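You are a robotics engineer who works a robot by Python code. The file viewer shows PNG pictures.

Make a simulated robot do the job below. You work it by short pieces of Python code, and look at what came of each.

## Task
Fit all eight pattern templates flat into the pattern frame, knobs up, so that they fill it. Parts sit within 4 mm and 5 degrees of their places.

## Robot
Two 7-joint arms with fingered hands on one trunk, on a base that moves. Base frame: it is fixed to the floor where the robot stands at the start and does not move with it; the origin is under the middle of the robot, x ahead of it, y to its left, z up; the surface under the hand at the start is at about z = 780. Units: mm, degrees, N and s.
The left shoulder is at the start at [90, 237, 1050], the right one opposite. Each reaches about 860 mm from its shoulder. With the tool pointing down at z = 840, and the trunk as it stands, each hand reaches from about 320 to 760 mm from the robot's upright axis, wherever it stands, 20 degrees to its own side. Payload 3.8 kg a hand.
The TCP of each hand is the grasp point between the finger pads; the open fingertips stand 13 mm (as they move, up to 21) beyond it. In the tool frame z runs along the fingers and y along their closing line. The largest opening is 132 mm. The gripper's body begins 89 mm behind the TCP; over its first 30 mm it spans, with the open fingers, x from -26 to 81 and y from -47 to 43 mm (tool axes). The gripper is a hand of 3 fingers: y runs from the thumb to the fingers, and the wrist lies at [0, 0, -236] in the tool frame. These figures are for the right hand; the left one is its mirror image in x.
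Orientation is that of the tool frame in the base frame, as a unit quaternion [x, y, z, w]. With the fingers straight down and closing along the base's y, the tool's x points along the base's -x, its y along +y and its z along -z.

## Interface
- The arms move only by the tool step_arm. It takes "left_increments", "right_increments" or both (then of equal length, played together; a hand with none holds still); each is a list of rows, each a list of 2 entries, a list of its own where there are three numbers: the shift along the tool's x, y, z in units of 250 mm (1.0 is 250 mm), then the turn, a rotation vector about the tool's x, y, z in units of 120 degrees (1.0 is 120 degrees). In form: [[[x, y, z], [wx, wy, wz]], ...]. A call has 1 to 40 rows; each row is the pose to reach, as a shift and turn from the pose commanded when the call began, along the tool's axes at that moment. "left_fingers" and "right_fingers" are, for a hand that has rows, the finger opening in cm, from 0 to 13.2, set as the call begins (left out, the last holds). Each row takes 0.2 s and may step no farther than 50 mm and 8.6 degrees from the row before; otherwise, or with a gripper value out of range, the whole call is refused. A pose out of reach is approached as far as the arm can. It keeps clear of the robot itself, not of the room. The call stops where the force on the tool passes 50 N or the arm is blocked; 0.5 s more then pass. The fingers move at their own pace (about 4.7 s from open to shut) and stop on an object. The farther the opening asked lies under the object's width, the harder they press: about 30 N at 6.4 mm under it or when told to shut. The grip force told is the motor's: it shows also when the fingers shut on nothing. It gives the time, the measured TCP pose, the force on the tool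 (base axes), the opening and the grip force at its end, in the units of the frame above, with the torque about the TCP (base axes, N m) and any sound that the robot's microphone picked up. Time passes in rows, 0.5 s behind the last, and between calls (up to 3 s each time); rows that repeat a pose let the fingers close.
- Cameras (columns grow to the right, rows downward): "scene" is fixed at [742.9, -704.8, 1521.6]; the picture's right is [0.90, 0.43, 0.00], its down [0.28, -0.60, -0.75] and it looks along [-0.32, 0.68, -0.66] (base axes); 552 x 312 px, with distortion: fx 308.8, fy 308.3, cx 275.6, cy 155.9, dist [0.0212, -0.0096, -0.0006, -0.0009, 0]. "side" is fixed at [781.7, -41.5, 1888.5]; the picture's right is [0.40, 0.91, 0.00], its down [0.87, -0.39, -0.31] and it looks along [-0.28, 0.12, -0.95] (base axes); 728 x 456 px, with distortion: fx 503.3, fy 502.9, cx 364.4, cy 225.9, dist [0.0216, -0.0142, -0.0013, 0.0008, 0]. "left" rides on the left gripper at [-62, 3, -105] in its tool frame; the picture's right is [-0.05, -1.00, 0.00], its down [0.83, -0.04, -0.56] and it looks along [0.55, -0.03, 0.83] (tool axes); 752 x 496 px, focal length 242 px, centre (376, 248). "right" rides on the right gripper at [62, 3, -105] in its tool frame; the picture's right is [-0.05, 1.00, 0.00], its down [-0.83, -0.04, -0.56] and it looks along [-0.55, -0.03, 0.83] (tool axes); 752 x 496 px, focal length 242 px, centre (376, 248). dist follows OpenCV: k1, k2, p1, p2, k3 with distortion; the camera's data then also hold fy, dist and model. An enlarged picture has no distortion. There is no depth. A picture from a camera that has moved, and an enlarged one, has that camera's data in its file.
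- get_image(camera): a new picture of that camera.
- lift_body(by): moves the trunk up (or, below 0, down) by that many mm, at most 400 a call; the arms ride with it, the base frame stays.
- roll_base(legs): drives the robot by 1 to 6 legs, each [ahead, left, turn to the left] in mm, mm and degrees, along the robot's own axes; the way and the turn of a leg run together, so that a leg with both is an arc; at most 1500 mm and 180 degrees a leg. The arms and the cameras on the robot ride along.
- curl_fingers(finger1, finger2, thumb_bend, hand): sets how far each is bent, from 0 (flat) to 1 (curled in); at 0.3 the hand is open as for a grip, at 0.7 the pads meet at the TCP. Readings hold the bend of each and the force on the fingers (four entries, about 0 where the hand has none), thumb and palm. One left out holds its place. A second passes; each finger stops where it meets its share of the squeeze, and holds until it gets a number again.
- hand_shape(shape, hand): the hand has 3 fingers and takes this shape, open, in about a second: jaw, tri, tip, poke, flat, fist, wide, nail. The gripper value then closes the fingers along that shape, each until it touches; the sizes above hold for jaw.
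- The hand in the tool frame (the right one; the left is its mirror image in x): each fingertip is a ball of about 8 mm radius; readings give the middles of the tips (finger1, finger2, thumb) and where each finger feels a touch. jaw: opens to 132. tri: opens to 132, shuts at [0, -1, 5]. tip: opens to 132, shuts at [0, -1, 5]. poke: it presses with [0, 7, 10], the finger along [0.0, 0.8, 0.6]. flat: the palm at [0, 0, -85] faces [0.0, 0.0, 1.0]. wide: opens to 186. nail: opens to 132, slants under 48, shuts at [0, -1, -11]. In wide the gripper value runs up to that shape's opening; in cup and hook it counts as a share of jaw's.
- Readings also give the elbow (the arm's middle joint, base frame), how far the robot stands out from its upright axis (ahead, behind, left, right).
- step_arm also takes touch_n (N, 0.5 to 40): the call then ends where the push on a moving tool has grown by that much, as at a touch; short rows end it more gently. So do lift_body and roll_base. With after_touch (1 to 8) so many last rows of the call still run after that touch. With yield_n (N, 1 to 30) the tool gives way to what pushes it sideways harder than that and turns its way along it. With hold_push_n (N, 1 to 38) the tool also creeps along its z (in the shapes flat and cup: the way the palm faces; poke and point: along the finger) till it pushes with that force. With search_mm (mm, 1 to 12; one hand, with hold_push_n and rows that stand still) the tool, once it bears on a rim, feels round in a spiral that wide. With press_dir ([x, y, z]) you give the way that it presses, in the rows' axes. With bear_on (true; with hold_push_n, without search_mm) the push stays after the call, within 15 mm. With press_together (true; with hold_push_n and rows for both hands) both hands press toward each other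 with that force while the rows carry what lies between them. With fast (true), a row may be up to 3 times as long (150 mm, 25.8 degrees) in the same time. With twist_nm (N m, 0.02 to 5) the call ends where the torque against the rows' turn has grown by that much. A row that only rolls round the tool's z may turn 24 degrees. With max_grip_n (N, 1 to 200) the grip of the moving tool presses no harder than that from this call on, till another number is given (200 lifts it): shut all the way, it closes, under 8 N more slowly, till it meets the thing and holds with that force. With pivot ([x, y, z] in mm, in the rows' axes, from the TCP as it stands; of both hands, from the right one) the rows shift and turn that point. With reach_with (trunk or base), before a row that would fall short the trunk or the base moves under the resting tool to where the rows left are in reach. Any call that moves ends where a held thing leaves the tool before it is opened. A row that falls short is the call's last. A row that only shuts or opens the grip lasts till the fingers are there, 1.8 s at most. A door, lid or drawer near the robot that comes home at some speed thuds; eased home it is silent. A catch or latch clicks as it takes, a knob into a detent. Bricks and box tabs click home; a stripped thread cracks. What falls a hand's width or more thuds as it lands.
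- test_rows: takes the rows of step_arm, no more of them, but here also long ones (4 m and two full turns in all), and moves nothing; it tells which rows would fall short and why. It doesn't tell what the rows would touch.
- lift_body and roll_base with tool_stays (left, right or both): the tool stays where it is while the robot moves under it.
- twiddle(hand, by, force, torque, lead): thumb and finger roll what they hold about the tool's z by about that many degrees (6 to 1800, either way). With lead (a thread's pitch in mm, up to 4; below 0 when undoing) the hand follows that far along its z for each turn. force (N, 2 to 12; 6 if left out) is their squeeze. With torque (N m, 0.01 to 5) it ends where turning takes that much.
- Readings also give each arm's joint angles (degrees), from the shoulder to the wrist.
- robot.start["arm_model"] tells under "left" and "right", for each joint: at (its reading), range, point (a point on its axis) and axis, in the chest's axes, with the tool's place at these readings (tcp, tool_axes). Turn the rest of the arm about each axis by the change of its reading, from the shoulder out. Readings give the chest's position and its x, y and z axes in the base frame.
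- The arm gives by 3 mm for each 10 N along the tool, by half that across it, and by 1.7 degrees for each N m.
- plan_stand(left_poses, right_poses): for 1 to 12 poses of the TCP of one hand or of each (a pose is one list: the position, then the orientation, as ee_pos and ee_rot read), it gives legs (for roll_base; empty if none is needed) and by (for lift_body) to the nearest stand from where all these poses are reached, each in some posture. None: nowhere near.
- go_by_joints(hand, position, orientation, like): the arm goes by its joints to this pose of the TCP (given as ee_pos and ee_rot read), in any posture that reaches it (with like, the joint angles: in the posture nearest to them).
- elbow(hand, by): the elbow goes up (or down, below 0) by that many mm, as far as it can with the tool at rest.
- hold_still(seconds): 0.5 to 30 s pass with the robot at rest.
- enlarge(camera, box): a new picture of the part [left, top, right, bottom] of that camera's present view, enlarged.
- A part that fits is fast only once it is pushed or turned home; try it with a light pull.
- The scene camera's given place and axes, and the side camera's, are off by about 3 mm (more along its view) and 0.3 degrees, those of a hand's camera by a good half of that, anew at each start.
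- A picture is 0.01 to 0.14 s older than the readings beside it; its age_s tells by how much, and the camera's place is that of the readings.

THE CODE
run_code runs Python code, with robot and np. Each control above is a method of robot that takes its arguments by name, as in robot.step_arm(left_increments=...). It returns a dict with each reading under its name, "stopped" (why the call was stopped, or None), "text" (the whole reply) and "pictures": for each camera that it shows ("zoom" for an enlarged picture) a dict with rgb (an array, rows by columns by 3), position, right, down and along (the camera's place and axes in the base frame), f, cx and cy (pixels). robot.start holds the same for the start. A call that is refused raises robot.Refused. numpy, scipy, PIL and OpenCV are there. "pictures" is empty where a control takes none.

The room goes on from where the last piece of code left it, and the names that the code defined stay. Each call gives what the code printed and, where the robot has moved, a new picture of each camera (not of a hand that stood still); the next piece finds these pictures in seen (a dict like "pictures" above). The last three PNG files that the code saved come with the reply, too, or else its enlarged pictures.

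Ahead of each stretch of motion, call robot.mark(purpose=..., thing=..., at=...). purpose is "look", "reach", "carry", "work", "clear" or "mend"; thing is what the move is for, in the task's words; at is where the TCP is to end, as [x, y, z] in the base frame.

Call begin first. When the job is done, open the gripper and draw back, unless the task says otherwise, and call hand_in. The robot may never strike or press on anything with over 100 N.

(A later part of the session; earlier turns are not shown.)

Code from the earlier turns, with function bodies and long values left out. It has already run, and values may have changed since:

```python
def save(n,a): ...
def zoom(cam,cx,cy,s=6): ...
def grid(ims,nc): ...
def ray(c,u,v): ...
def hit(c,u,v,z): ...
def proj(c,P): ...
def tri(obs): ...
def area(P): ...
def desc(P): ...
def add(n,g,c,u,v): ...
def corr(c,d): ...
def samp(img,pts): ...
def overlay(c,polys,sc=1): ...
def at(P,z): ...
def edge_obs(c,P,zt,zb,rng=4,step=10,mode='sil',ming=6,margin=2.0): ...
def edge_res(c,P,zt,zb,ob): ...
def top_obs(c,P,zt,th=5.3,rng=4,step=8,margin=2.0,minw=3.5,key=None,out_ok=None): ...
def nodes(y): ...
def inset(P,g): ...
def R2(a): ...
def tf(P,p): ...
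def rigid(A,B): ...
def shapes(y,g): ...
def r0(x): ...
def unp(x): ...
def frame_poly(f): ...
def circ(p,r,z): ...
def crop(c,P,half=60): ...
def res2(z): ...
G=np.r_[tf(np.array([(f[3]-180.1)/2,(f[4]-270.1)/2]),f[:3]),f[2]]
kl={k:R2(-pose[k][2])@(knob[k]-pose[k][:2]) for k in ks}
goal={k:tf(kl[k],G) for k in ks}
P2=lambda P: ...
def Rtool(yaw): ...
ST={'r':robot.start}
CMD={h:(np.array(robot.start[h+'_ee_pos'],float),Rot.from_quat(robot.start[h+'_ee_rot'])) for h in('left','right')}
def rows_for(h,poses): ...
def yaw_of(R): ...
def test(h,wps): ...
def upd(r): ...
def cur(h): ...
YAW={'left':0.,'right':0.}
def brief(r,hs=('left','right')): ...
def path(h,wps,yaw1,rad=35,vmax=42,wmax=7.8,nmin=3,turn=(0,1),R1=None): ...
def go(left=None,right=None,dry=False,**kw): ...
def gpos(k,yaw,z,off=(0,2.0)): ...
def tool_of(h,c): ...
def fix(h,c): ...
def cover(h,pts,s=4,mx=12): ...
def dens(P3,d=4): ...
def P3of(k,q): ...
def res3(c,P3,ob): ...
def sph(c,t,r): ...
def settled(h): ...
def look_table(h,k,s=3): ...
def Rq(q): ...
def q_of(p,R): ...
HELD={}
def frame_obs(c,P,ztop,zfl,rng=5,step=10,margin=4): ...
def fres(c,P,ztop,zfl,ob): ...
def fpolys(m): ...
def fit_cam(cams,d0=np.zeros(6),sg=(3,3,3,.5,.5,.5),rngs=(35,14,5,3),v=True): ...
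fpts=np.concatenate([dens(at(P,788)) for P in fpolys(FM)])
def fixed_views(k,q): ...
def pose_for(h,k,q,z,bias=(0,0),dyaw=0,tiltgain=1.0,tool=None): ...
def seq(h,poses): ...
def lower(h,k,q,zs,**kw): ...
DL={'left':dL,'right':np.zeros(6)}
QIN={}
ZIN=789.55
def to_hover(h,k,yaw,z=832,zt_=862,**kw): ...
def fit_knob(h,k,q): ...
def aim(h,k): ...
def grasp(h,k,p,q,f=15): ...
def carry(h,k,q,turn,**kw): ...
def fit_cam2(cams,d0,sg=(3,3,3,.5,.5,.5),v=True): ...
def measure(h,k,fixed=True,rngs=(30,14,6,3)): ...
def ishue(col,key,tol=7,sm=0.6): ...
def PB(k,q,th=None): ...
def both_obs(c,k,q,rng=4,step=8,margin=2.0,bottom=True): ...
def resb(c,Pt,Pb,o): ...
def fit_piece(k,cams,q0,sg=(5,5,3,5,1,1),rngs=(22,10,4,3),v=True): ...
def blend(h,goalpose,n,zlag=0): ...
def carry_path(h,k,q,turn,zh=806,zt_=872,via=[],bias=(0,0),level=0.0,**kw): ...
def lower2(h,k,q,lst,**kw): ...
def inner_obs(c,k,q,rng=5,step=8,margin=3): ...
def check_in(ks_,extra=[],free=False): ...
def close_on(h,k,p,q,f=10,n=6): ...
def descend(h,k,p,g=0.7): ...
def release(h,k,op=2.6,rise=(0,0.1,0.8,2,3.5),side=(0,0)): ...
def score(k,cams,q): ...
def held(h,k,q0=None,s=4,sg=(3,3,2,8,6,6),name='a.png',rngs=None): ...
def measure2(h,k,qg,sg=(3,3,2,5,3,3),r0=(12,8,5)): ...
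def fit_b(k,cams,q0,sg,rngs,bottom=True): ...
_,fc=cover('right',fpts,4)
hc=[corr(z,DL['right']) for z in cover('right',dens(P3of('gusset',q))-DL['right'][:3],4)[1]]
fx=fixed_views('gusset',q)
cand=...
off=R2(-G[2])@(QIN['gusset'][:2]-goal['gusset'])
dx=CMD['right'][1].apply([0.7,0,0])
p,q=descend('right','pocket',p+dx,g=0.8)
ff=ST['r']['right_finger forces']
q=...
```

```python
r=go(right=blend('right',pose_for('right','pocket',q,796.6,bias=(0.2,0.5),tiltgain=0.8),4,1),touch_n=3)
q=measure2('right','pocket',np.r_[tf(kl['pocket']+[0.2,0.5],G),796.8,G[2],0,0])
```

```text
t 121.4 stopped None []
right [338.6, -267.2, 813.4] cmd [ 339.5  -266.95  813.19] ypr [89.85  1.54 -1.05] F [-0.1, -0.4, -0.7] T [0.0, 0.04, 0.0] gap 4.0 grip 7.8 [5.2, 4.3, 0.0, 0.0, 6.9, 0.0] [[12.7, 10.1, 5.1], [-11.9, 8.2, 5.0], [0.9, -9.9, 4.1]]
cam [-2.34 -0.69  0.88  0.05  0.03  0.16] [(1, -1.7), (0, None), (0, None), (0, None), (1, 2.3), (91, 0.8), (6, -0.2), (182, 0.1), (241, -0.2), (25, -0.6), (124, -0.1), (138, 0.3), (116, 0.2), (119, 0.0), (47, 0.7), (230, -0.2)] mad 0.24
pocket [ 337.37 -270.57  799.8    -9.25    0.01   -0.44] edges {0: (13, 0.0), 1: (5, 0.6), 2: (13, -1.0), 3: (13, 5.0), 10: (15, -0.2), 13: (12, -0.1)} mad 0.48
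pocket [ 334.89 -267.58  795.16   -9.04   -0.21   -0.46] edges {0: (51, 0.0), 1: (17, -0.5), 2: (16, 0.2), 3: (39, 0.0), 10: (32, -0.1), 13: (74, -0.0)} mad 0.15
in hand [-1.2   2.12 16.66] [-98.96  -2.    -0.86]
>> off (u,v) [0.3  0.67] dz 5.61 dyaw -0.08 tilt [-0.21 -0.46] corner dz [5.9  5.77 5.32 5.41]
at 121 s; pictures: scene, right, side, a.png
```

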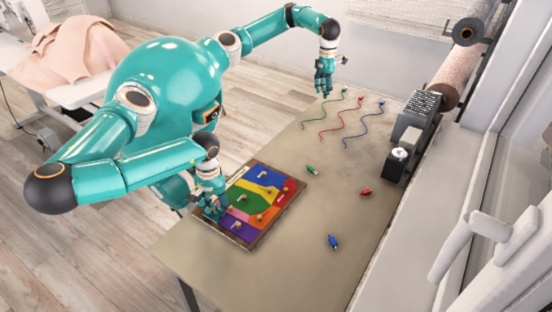

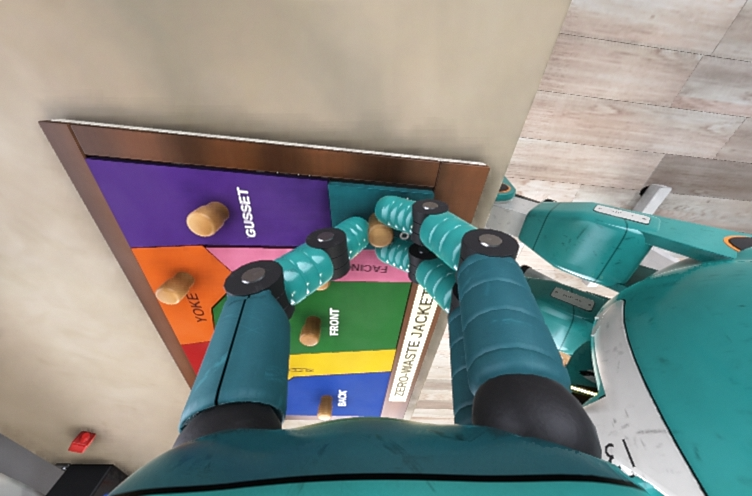

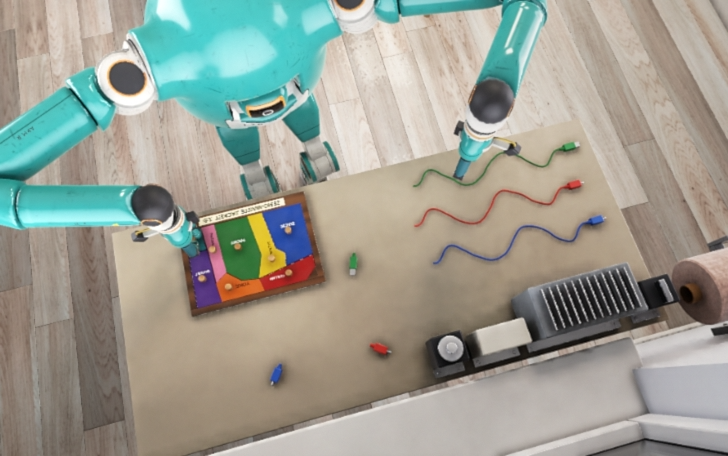

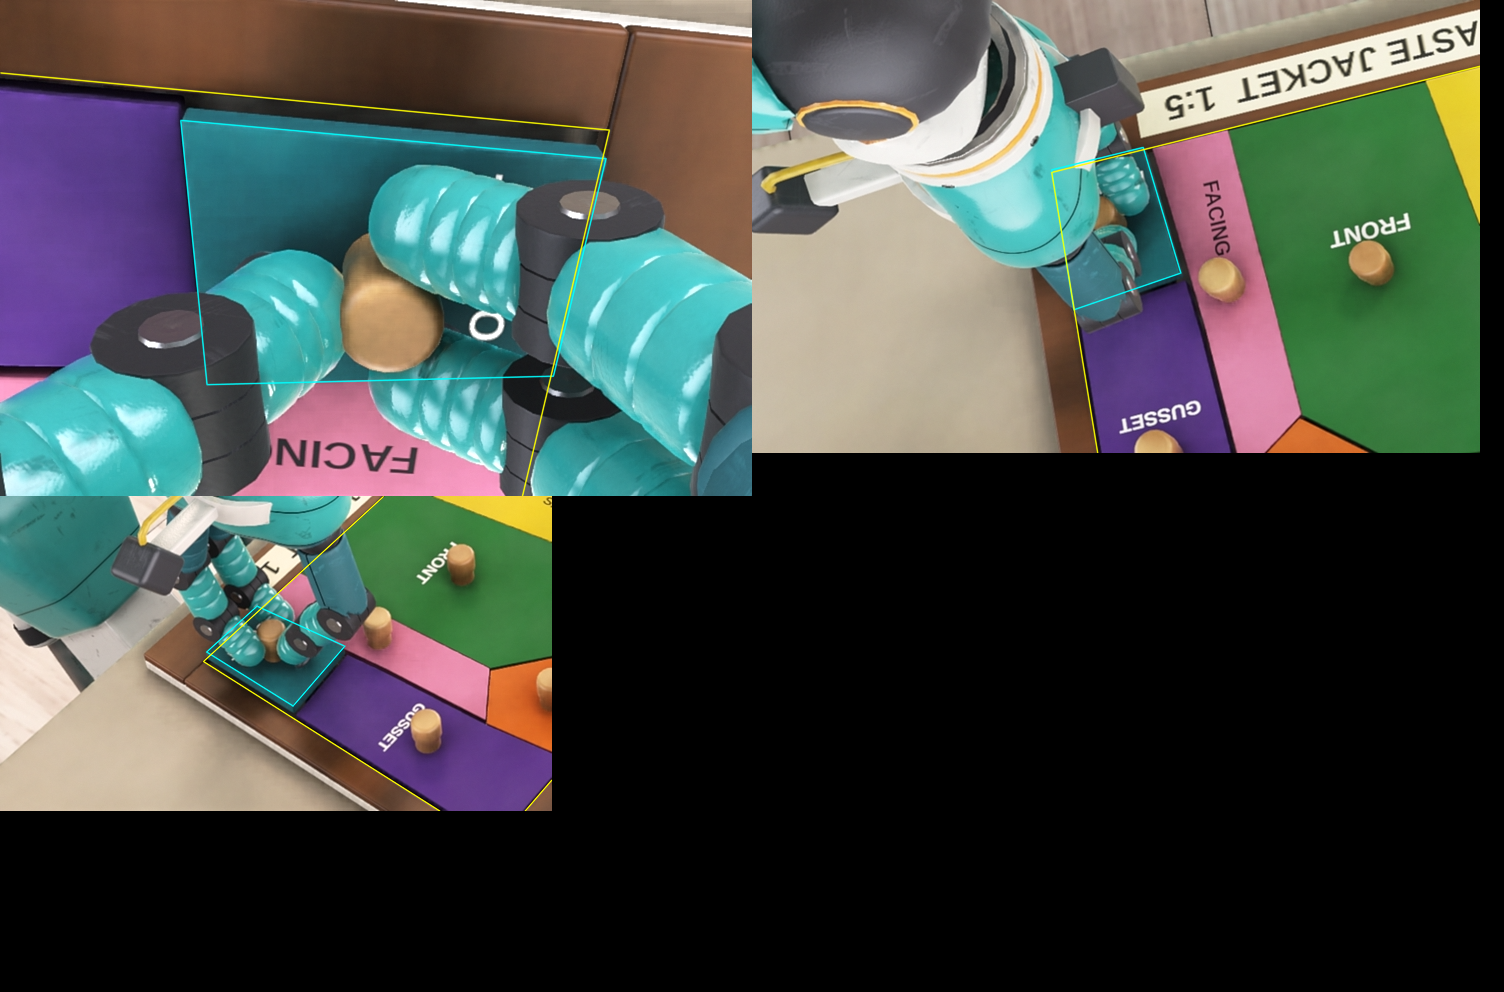

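```python
r=go(right=lower('right','pocket',q,[793.6,792,790.7,789.8,789.2],bias=(0.3,0.6),tiltgain=0),touch_n=3)
hc=[corr(z,DL['right']) for z in cover('right',dens(P3of('pocket',q))-DL['right'][:3],4)[1]]
save('a.png',grid([z['rgb'] for z in hc[:1]+fixed_views('pocket',q)],3))
```

```text
t 122.7 stopped None []
right [339.0, -266.8, 806.2] cmd [ 339.49 -267.01  807.23] ypr [89.85  1.46 -1.13] F [0.1, 0.0, 1.2] T [0.01, 0.01, -0.01] gap 4.0 grip 7.8 [5.3, 4.4, 0.0, 0.0, 7.1, 0.0] [[12.7, 10.1, 5.1], [-11.6, 8.7, 3.5], [0.9, -9.9, 4.1]]
at 123 s; pictures: scene, right, side
```

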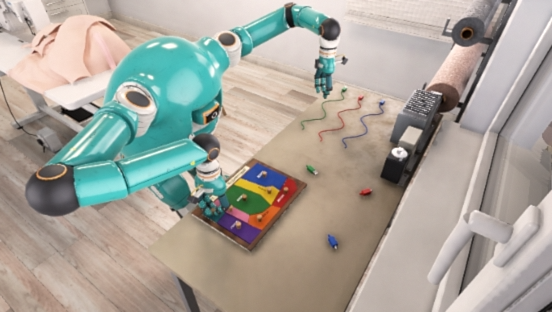

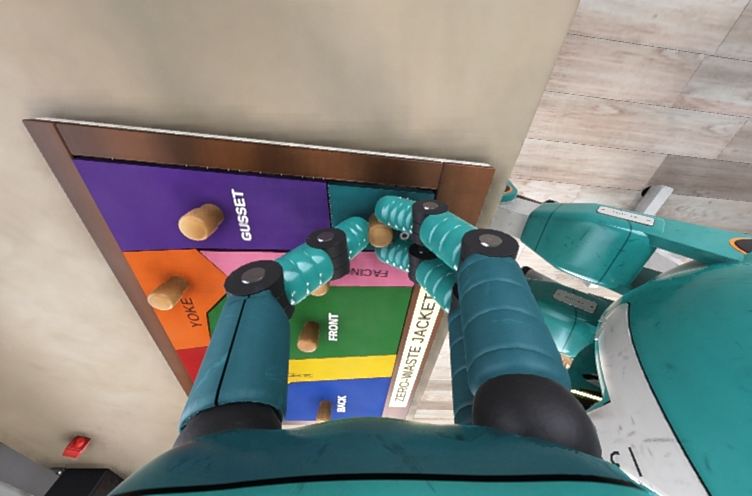

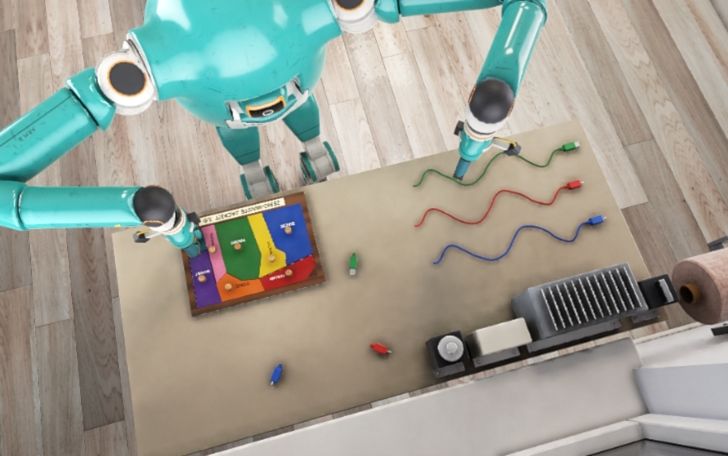

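```python
r=release('right','pocket')
pr=path('right',[np.r_[CMD['right'][0][:2],885],[400,-430,930]],70,rad=35,turn=(0.2,1),nmin=11)
robot.mark(purpose='clear',thing='filled pattern frame',at=[400.,-430.,930.])
r=go(right=pr,left=([CMD['left']],YAW['left']),right_fingers=8.5,left_fingers=8.5)
order=['collar','back','sleeve','front','yoke','facing','gusset','pocket']
check_in(order); print('free height and tilt'); check_in(order,free=True)
print('frame shift check'); fit_cam(cover('side',fpts,6)[1],sg=(3,3,.01,.001,.001,.3),rngs=(8,4))
save('a.png',grid([zoom('side',252,255,3.6)['rgb'],zoom('scene',250,204,3.2)['rgb'],robot.start['pictures']['side']['rgb'],robot.get_image(camera='side')['pictures']['side']['rgb']],2))
save('b.png',grid([zoom('scene',228,215,6)['rgb'],zoom('scene',265,188,6)['rgb']],2))
```

```text
t 124.7 stopped None []
right [338.3, -267.6, 811.8] cmd [ 339.49 -267.01  810.73] ypr [89.85  1.46 -1.13] F [-0.5, -0.2, 0.1] T [0.02, 0.02, -0.02] gap 26.8 grip 0.1 [0.0, 0.0, 0.0, 0.0, 0.1, 0.0] [[11.4, 21.2, 5.1], [-12.1, 20.3, 4.7], [0.1, -21.6, 3.3]]
t 127.3 stopped None []
left [453.1, 330.3, 921.5] cmd [450. 330. 920.] ypr [39.88 -0.28  0.22] F [-0.6, -0.1, 0.2] T [0.02, -0.02, 0.0] gap 83.7 grip 0.2 [0.1, 0.0, 0.1, 0.0, 0.0, 0.0] [[-11.2, 51.7, 6.3], [11.8, 50.4, 5.5], [-0.5, -50.8, 4.0]]
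right [398.9, -430.4, 931.2] cmd [ 400. -430.  930.] ypr [70.37  0.28 -0.2 ] F [-0.3, 0.0, -0.4] T [-0.02, 0.02, 0.01] gap 84.5 grip 0.1 [0.0, 0.1, 0.0, 0.1, 0.0, 0.0] [[12.0, 50.2, 4.7], [-11.5, 49.6, 4.7], [-0.1, -52.4, 3.9]]
collar off [0.85 0.33] dz 0.00 dyaw -0.03 [ 0. -0.] n 408 mad 0.12 bias 0.21
back off [-0.57  1.1 ] dz 0.00 dyaw 0.08 [-0.  0.] n 514 mad 0.23 bias -0.24
sleeve off [-0.28  0.83] dz 0.00 dyaw 0.08 [-0.  0.] n 611 mad 0.12 bias 0.12
front off [0.18 1.7 ] dz 0.01 dyaw -0.16 [-0.  0.] n 427 mad 0.30 bias 0.04
yoke off [0.71 0.6 ] dz 0.00 dyaw -0.07 [-0.  0.] n 304 mad 0.11 bias 0.30
facing off [-0.88  1.74] dz 0.00 dyaw 0.04 [0. 0.] n 455 mad 0.21 bias -0.13
gusset off [0.76 0.57] dz 0.00 dyaw -0.08 [0. 0.] n 473 mad 0.21 bias 0.29
pocket off [0.8  1.24] dz -0.00 dyaw -1.21 [0. 0.] n 247 mad 0.14 bias -0.12
free height and tilt
collar off [0.84 0.29] dz -0.03 dyaw -0.10 [0.23 0.03] n 408 mad 0.12 bias 0.19
back off [-0.58  1.08] dz 0.03 dyaw 0.13 [-0.59  0.04] n 514 mad 0.13 bias -0.12
sleeve off [-0.36  0.84] dz -0.22 dyaw 0.11 [-0.23  0.24] n 609 mad 0.11 bias 0.13
front off [0.43 1.75] dz 0.51 dyaw -0.10 [-0.07  0.16] n 428 mad 0.22 bias -0.02
yoke off [0.77 0.6 ] dz 0.23 dyaw 0.06 [-0.37  0.32] n 306 mad 0.11 bias 0.27
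facing off [-0.73  1.75] dz 0.20 dyaw 0.04 [0.15 0.1 ] n 457 mad 0.18 bias -0.13
gusset off [0.8  0.56] dz 0.12 dyaw -0.08 [0.12 0.  ] n 473 mad 0.21 bias 0.27
pocket off [0.8  1.25] dz 0.00 dyaw -1.28 [0.4  0.15] n 247 mad 0.11 bias -0.16
frame shift check
cam [-0.09  0.02 -0.   -0.   -0.    0.02] [(0, None), (0, None), (0, None), (0, None), (1, 2.6), (107, -0.2), (72, 0.2), (108, -0.2), (68, 0.2)] mad 0.23
at 127 s; pictures: scene, right, left, side, a.png, b.png
```

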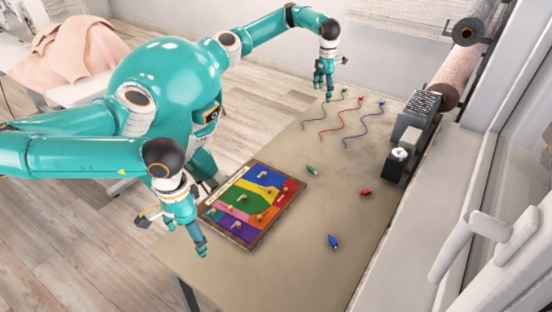

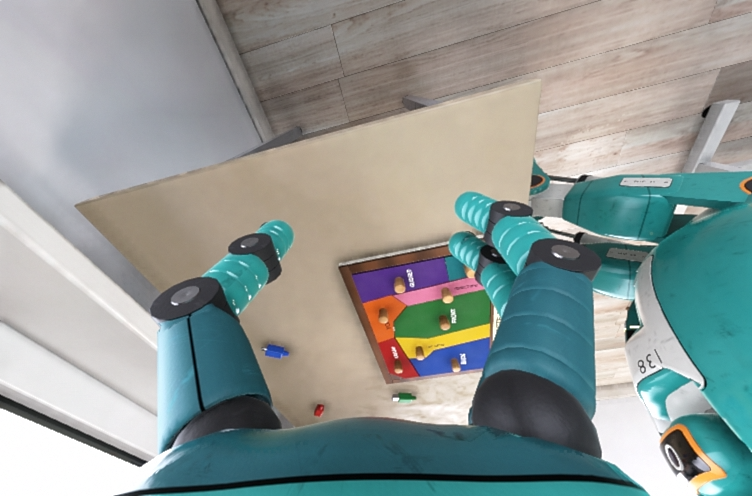

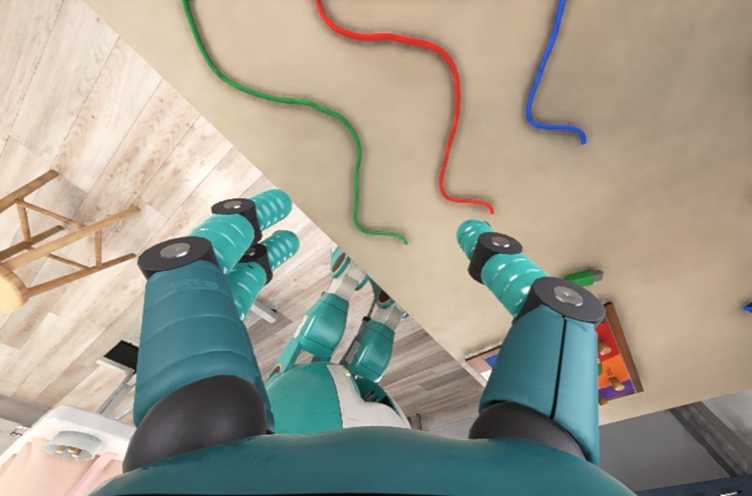

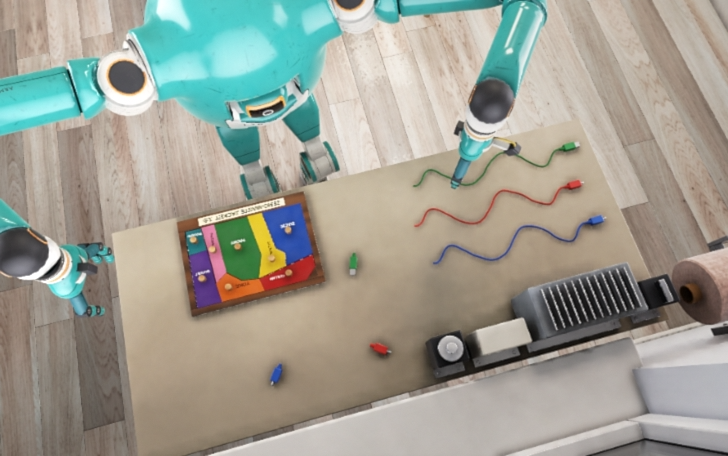

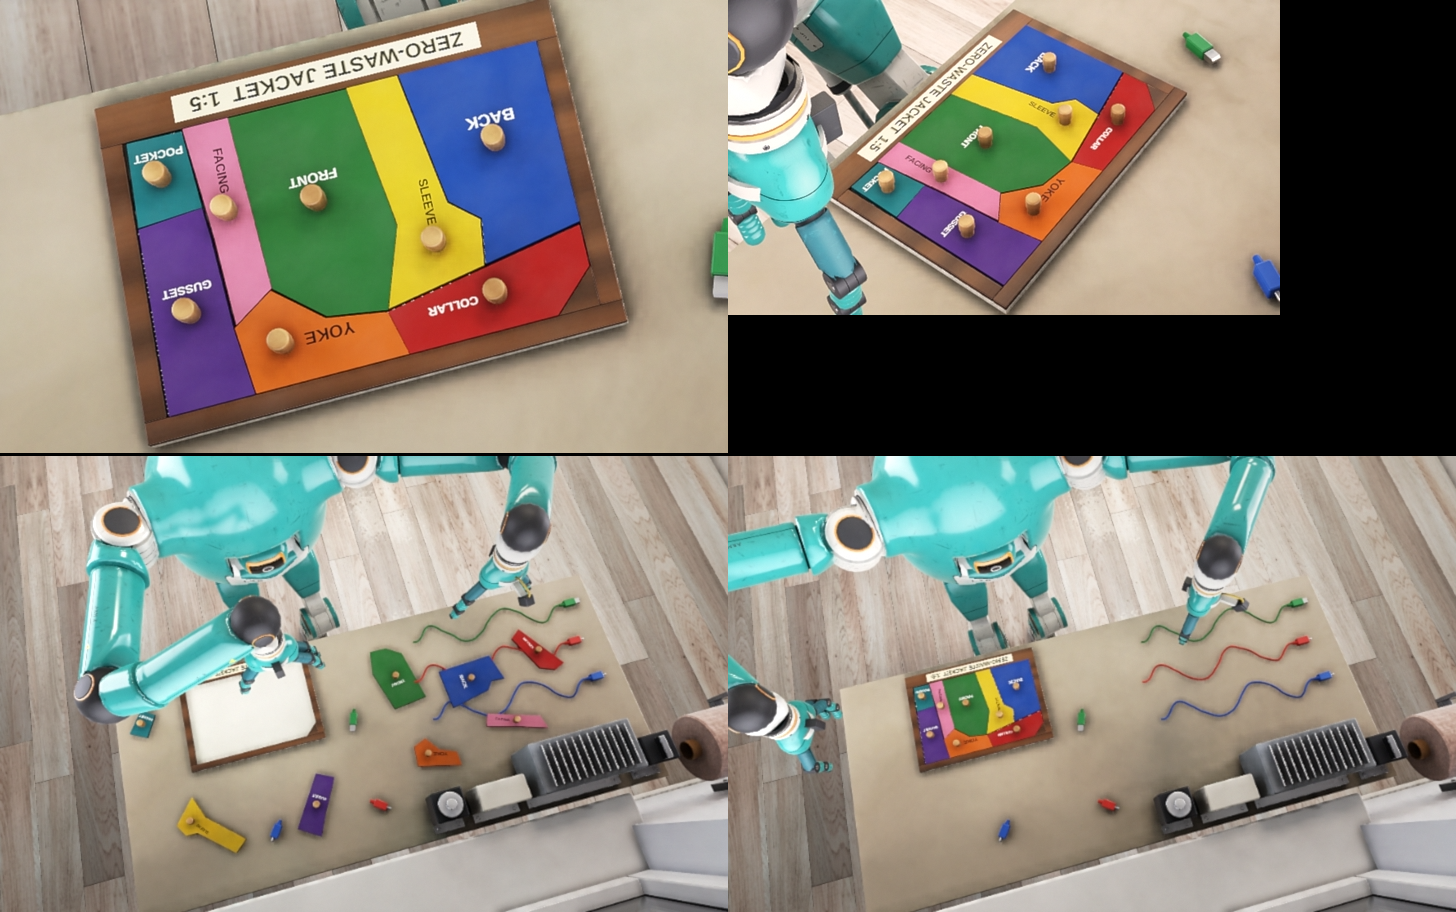

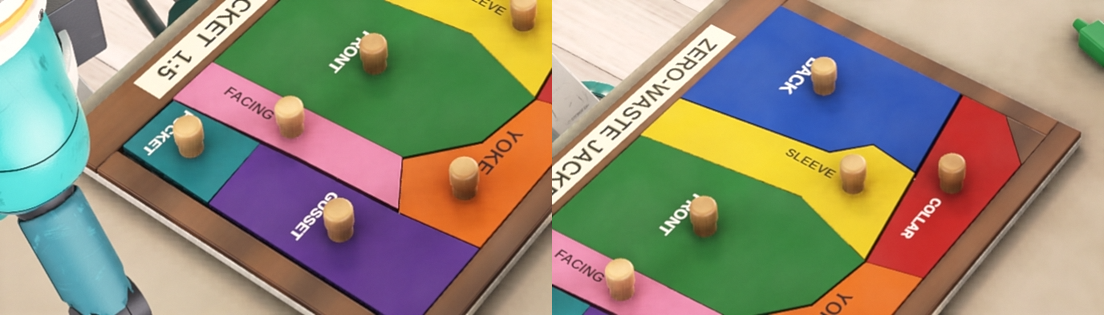

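Request:
hand_in()

```text
Handed in.
```

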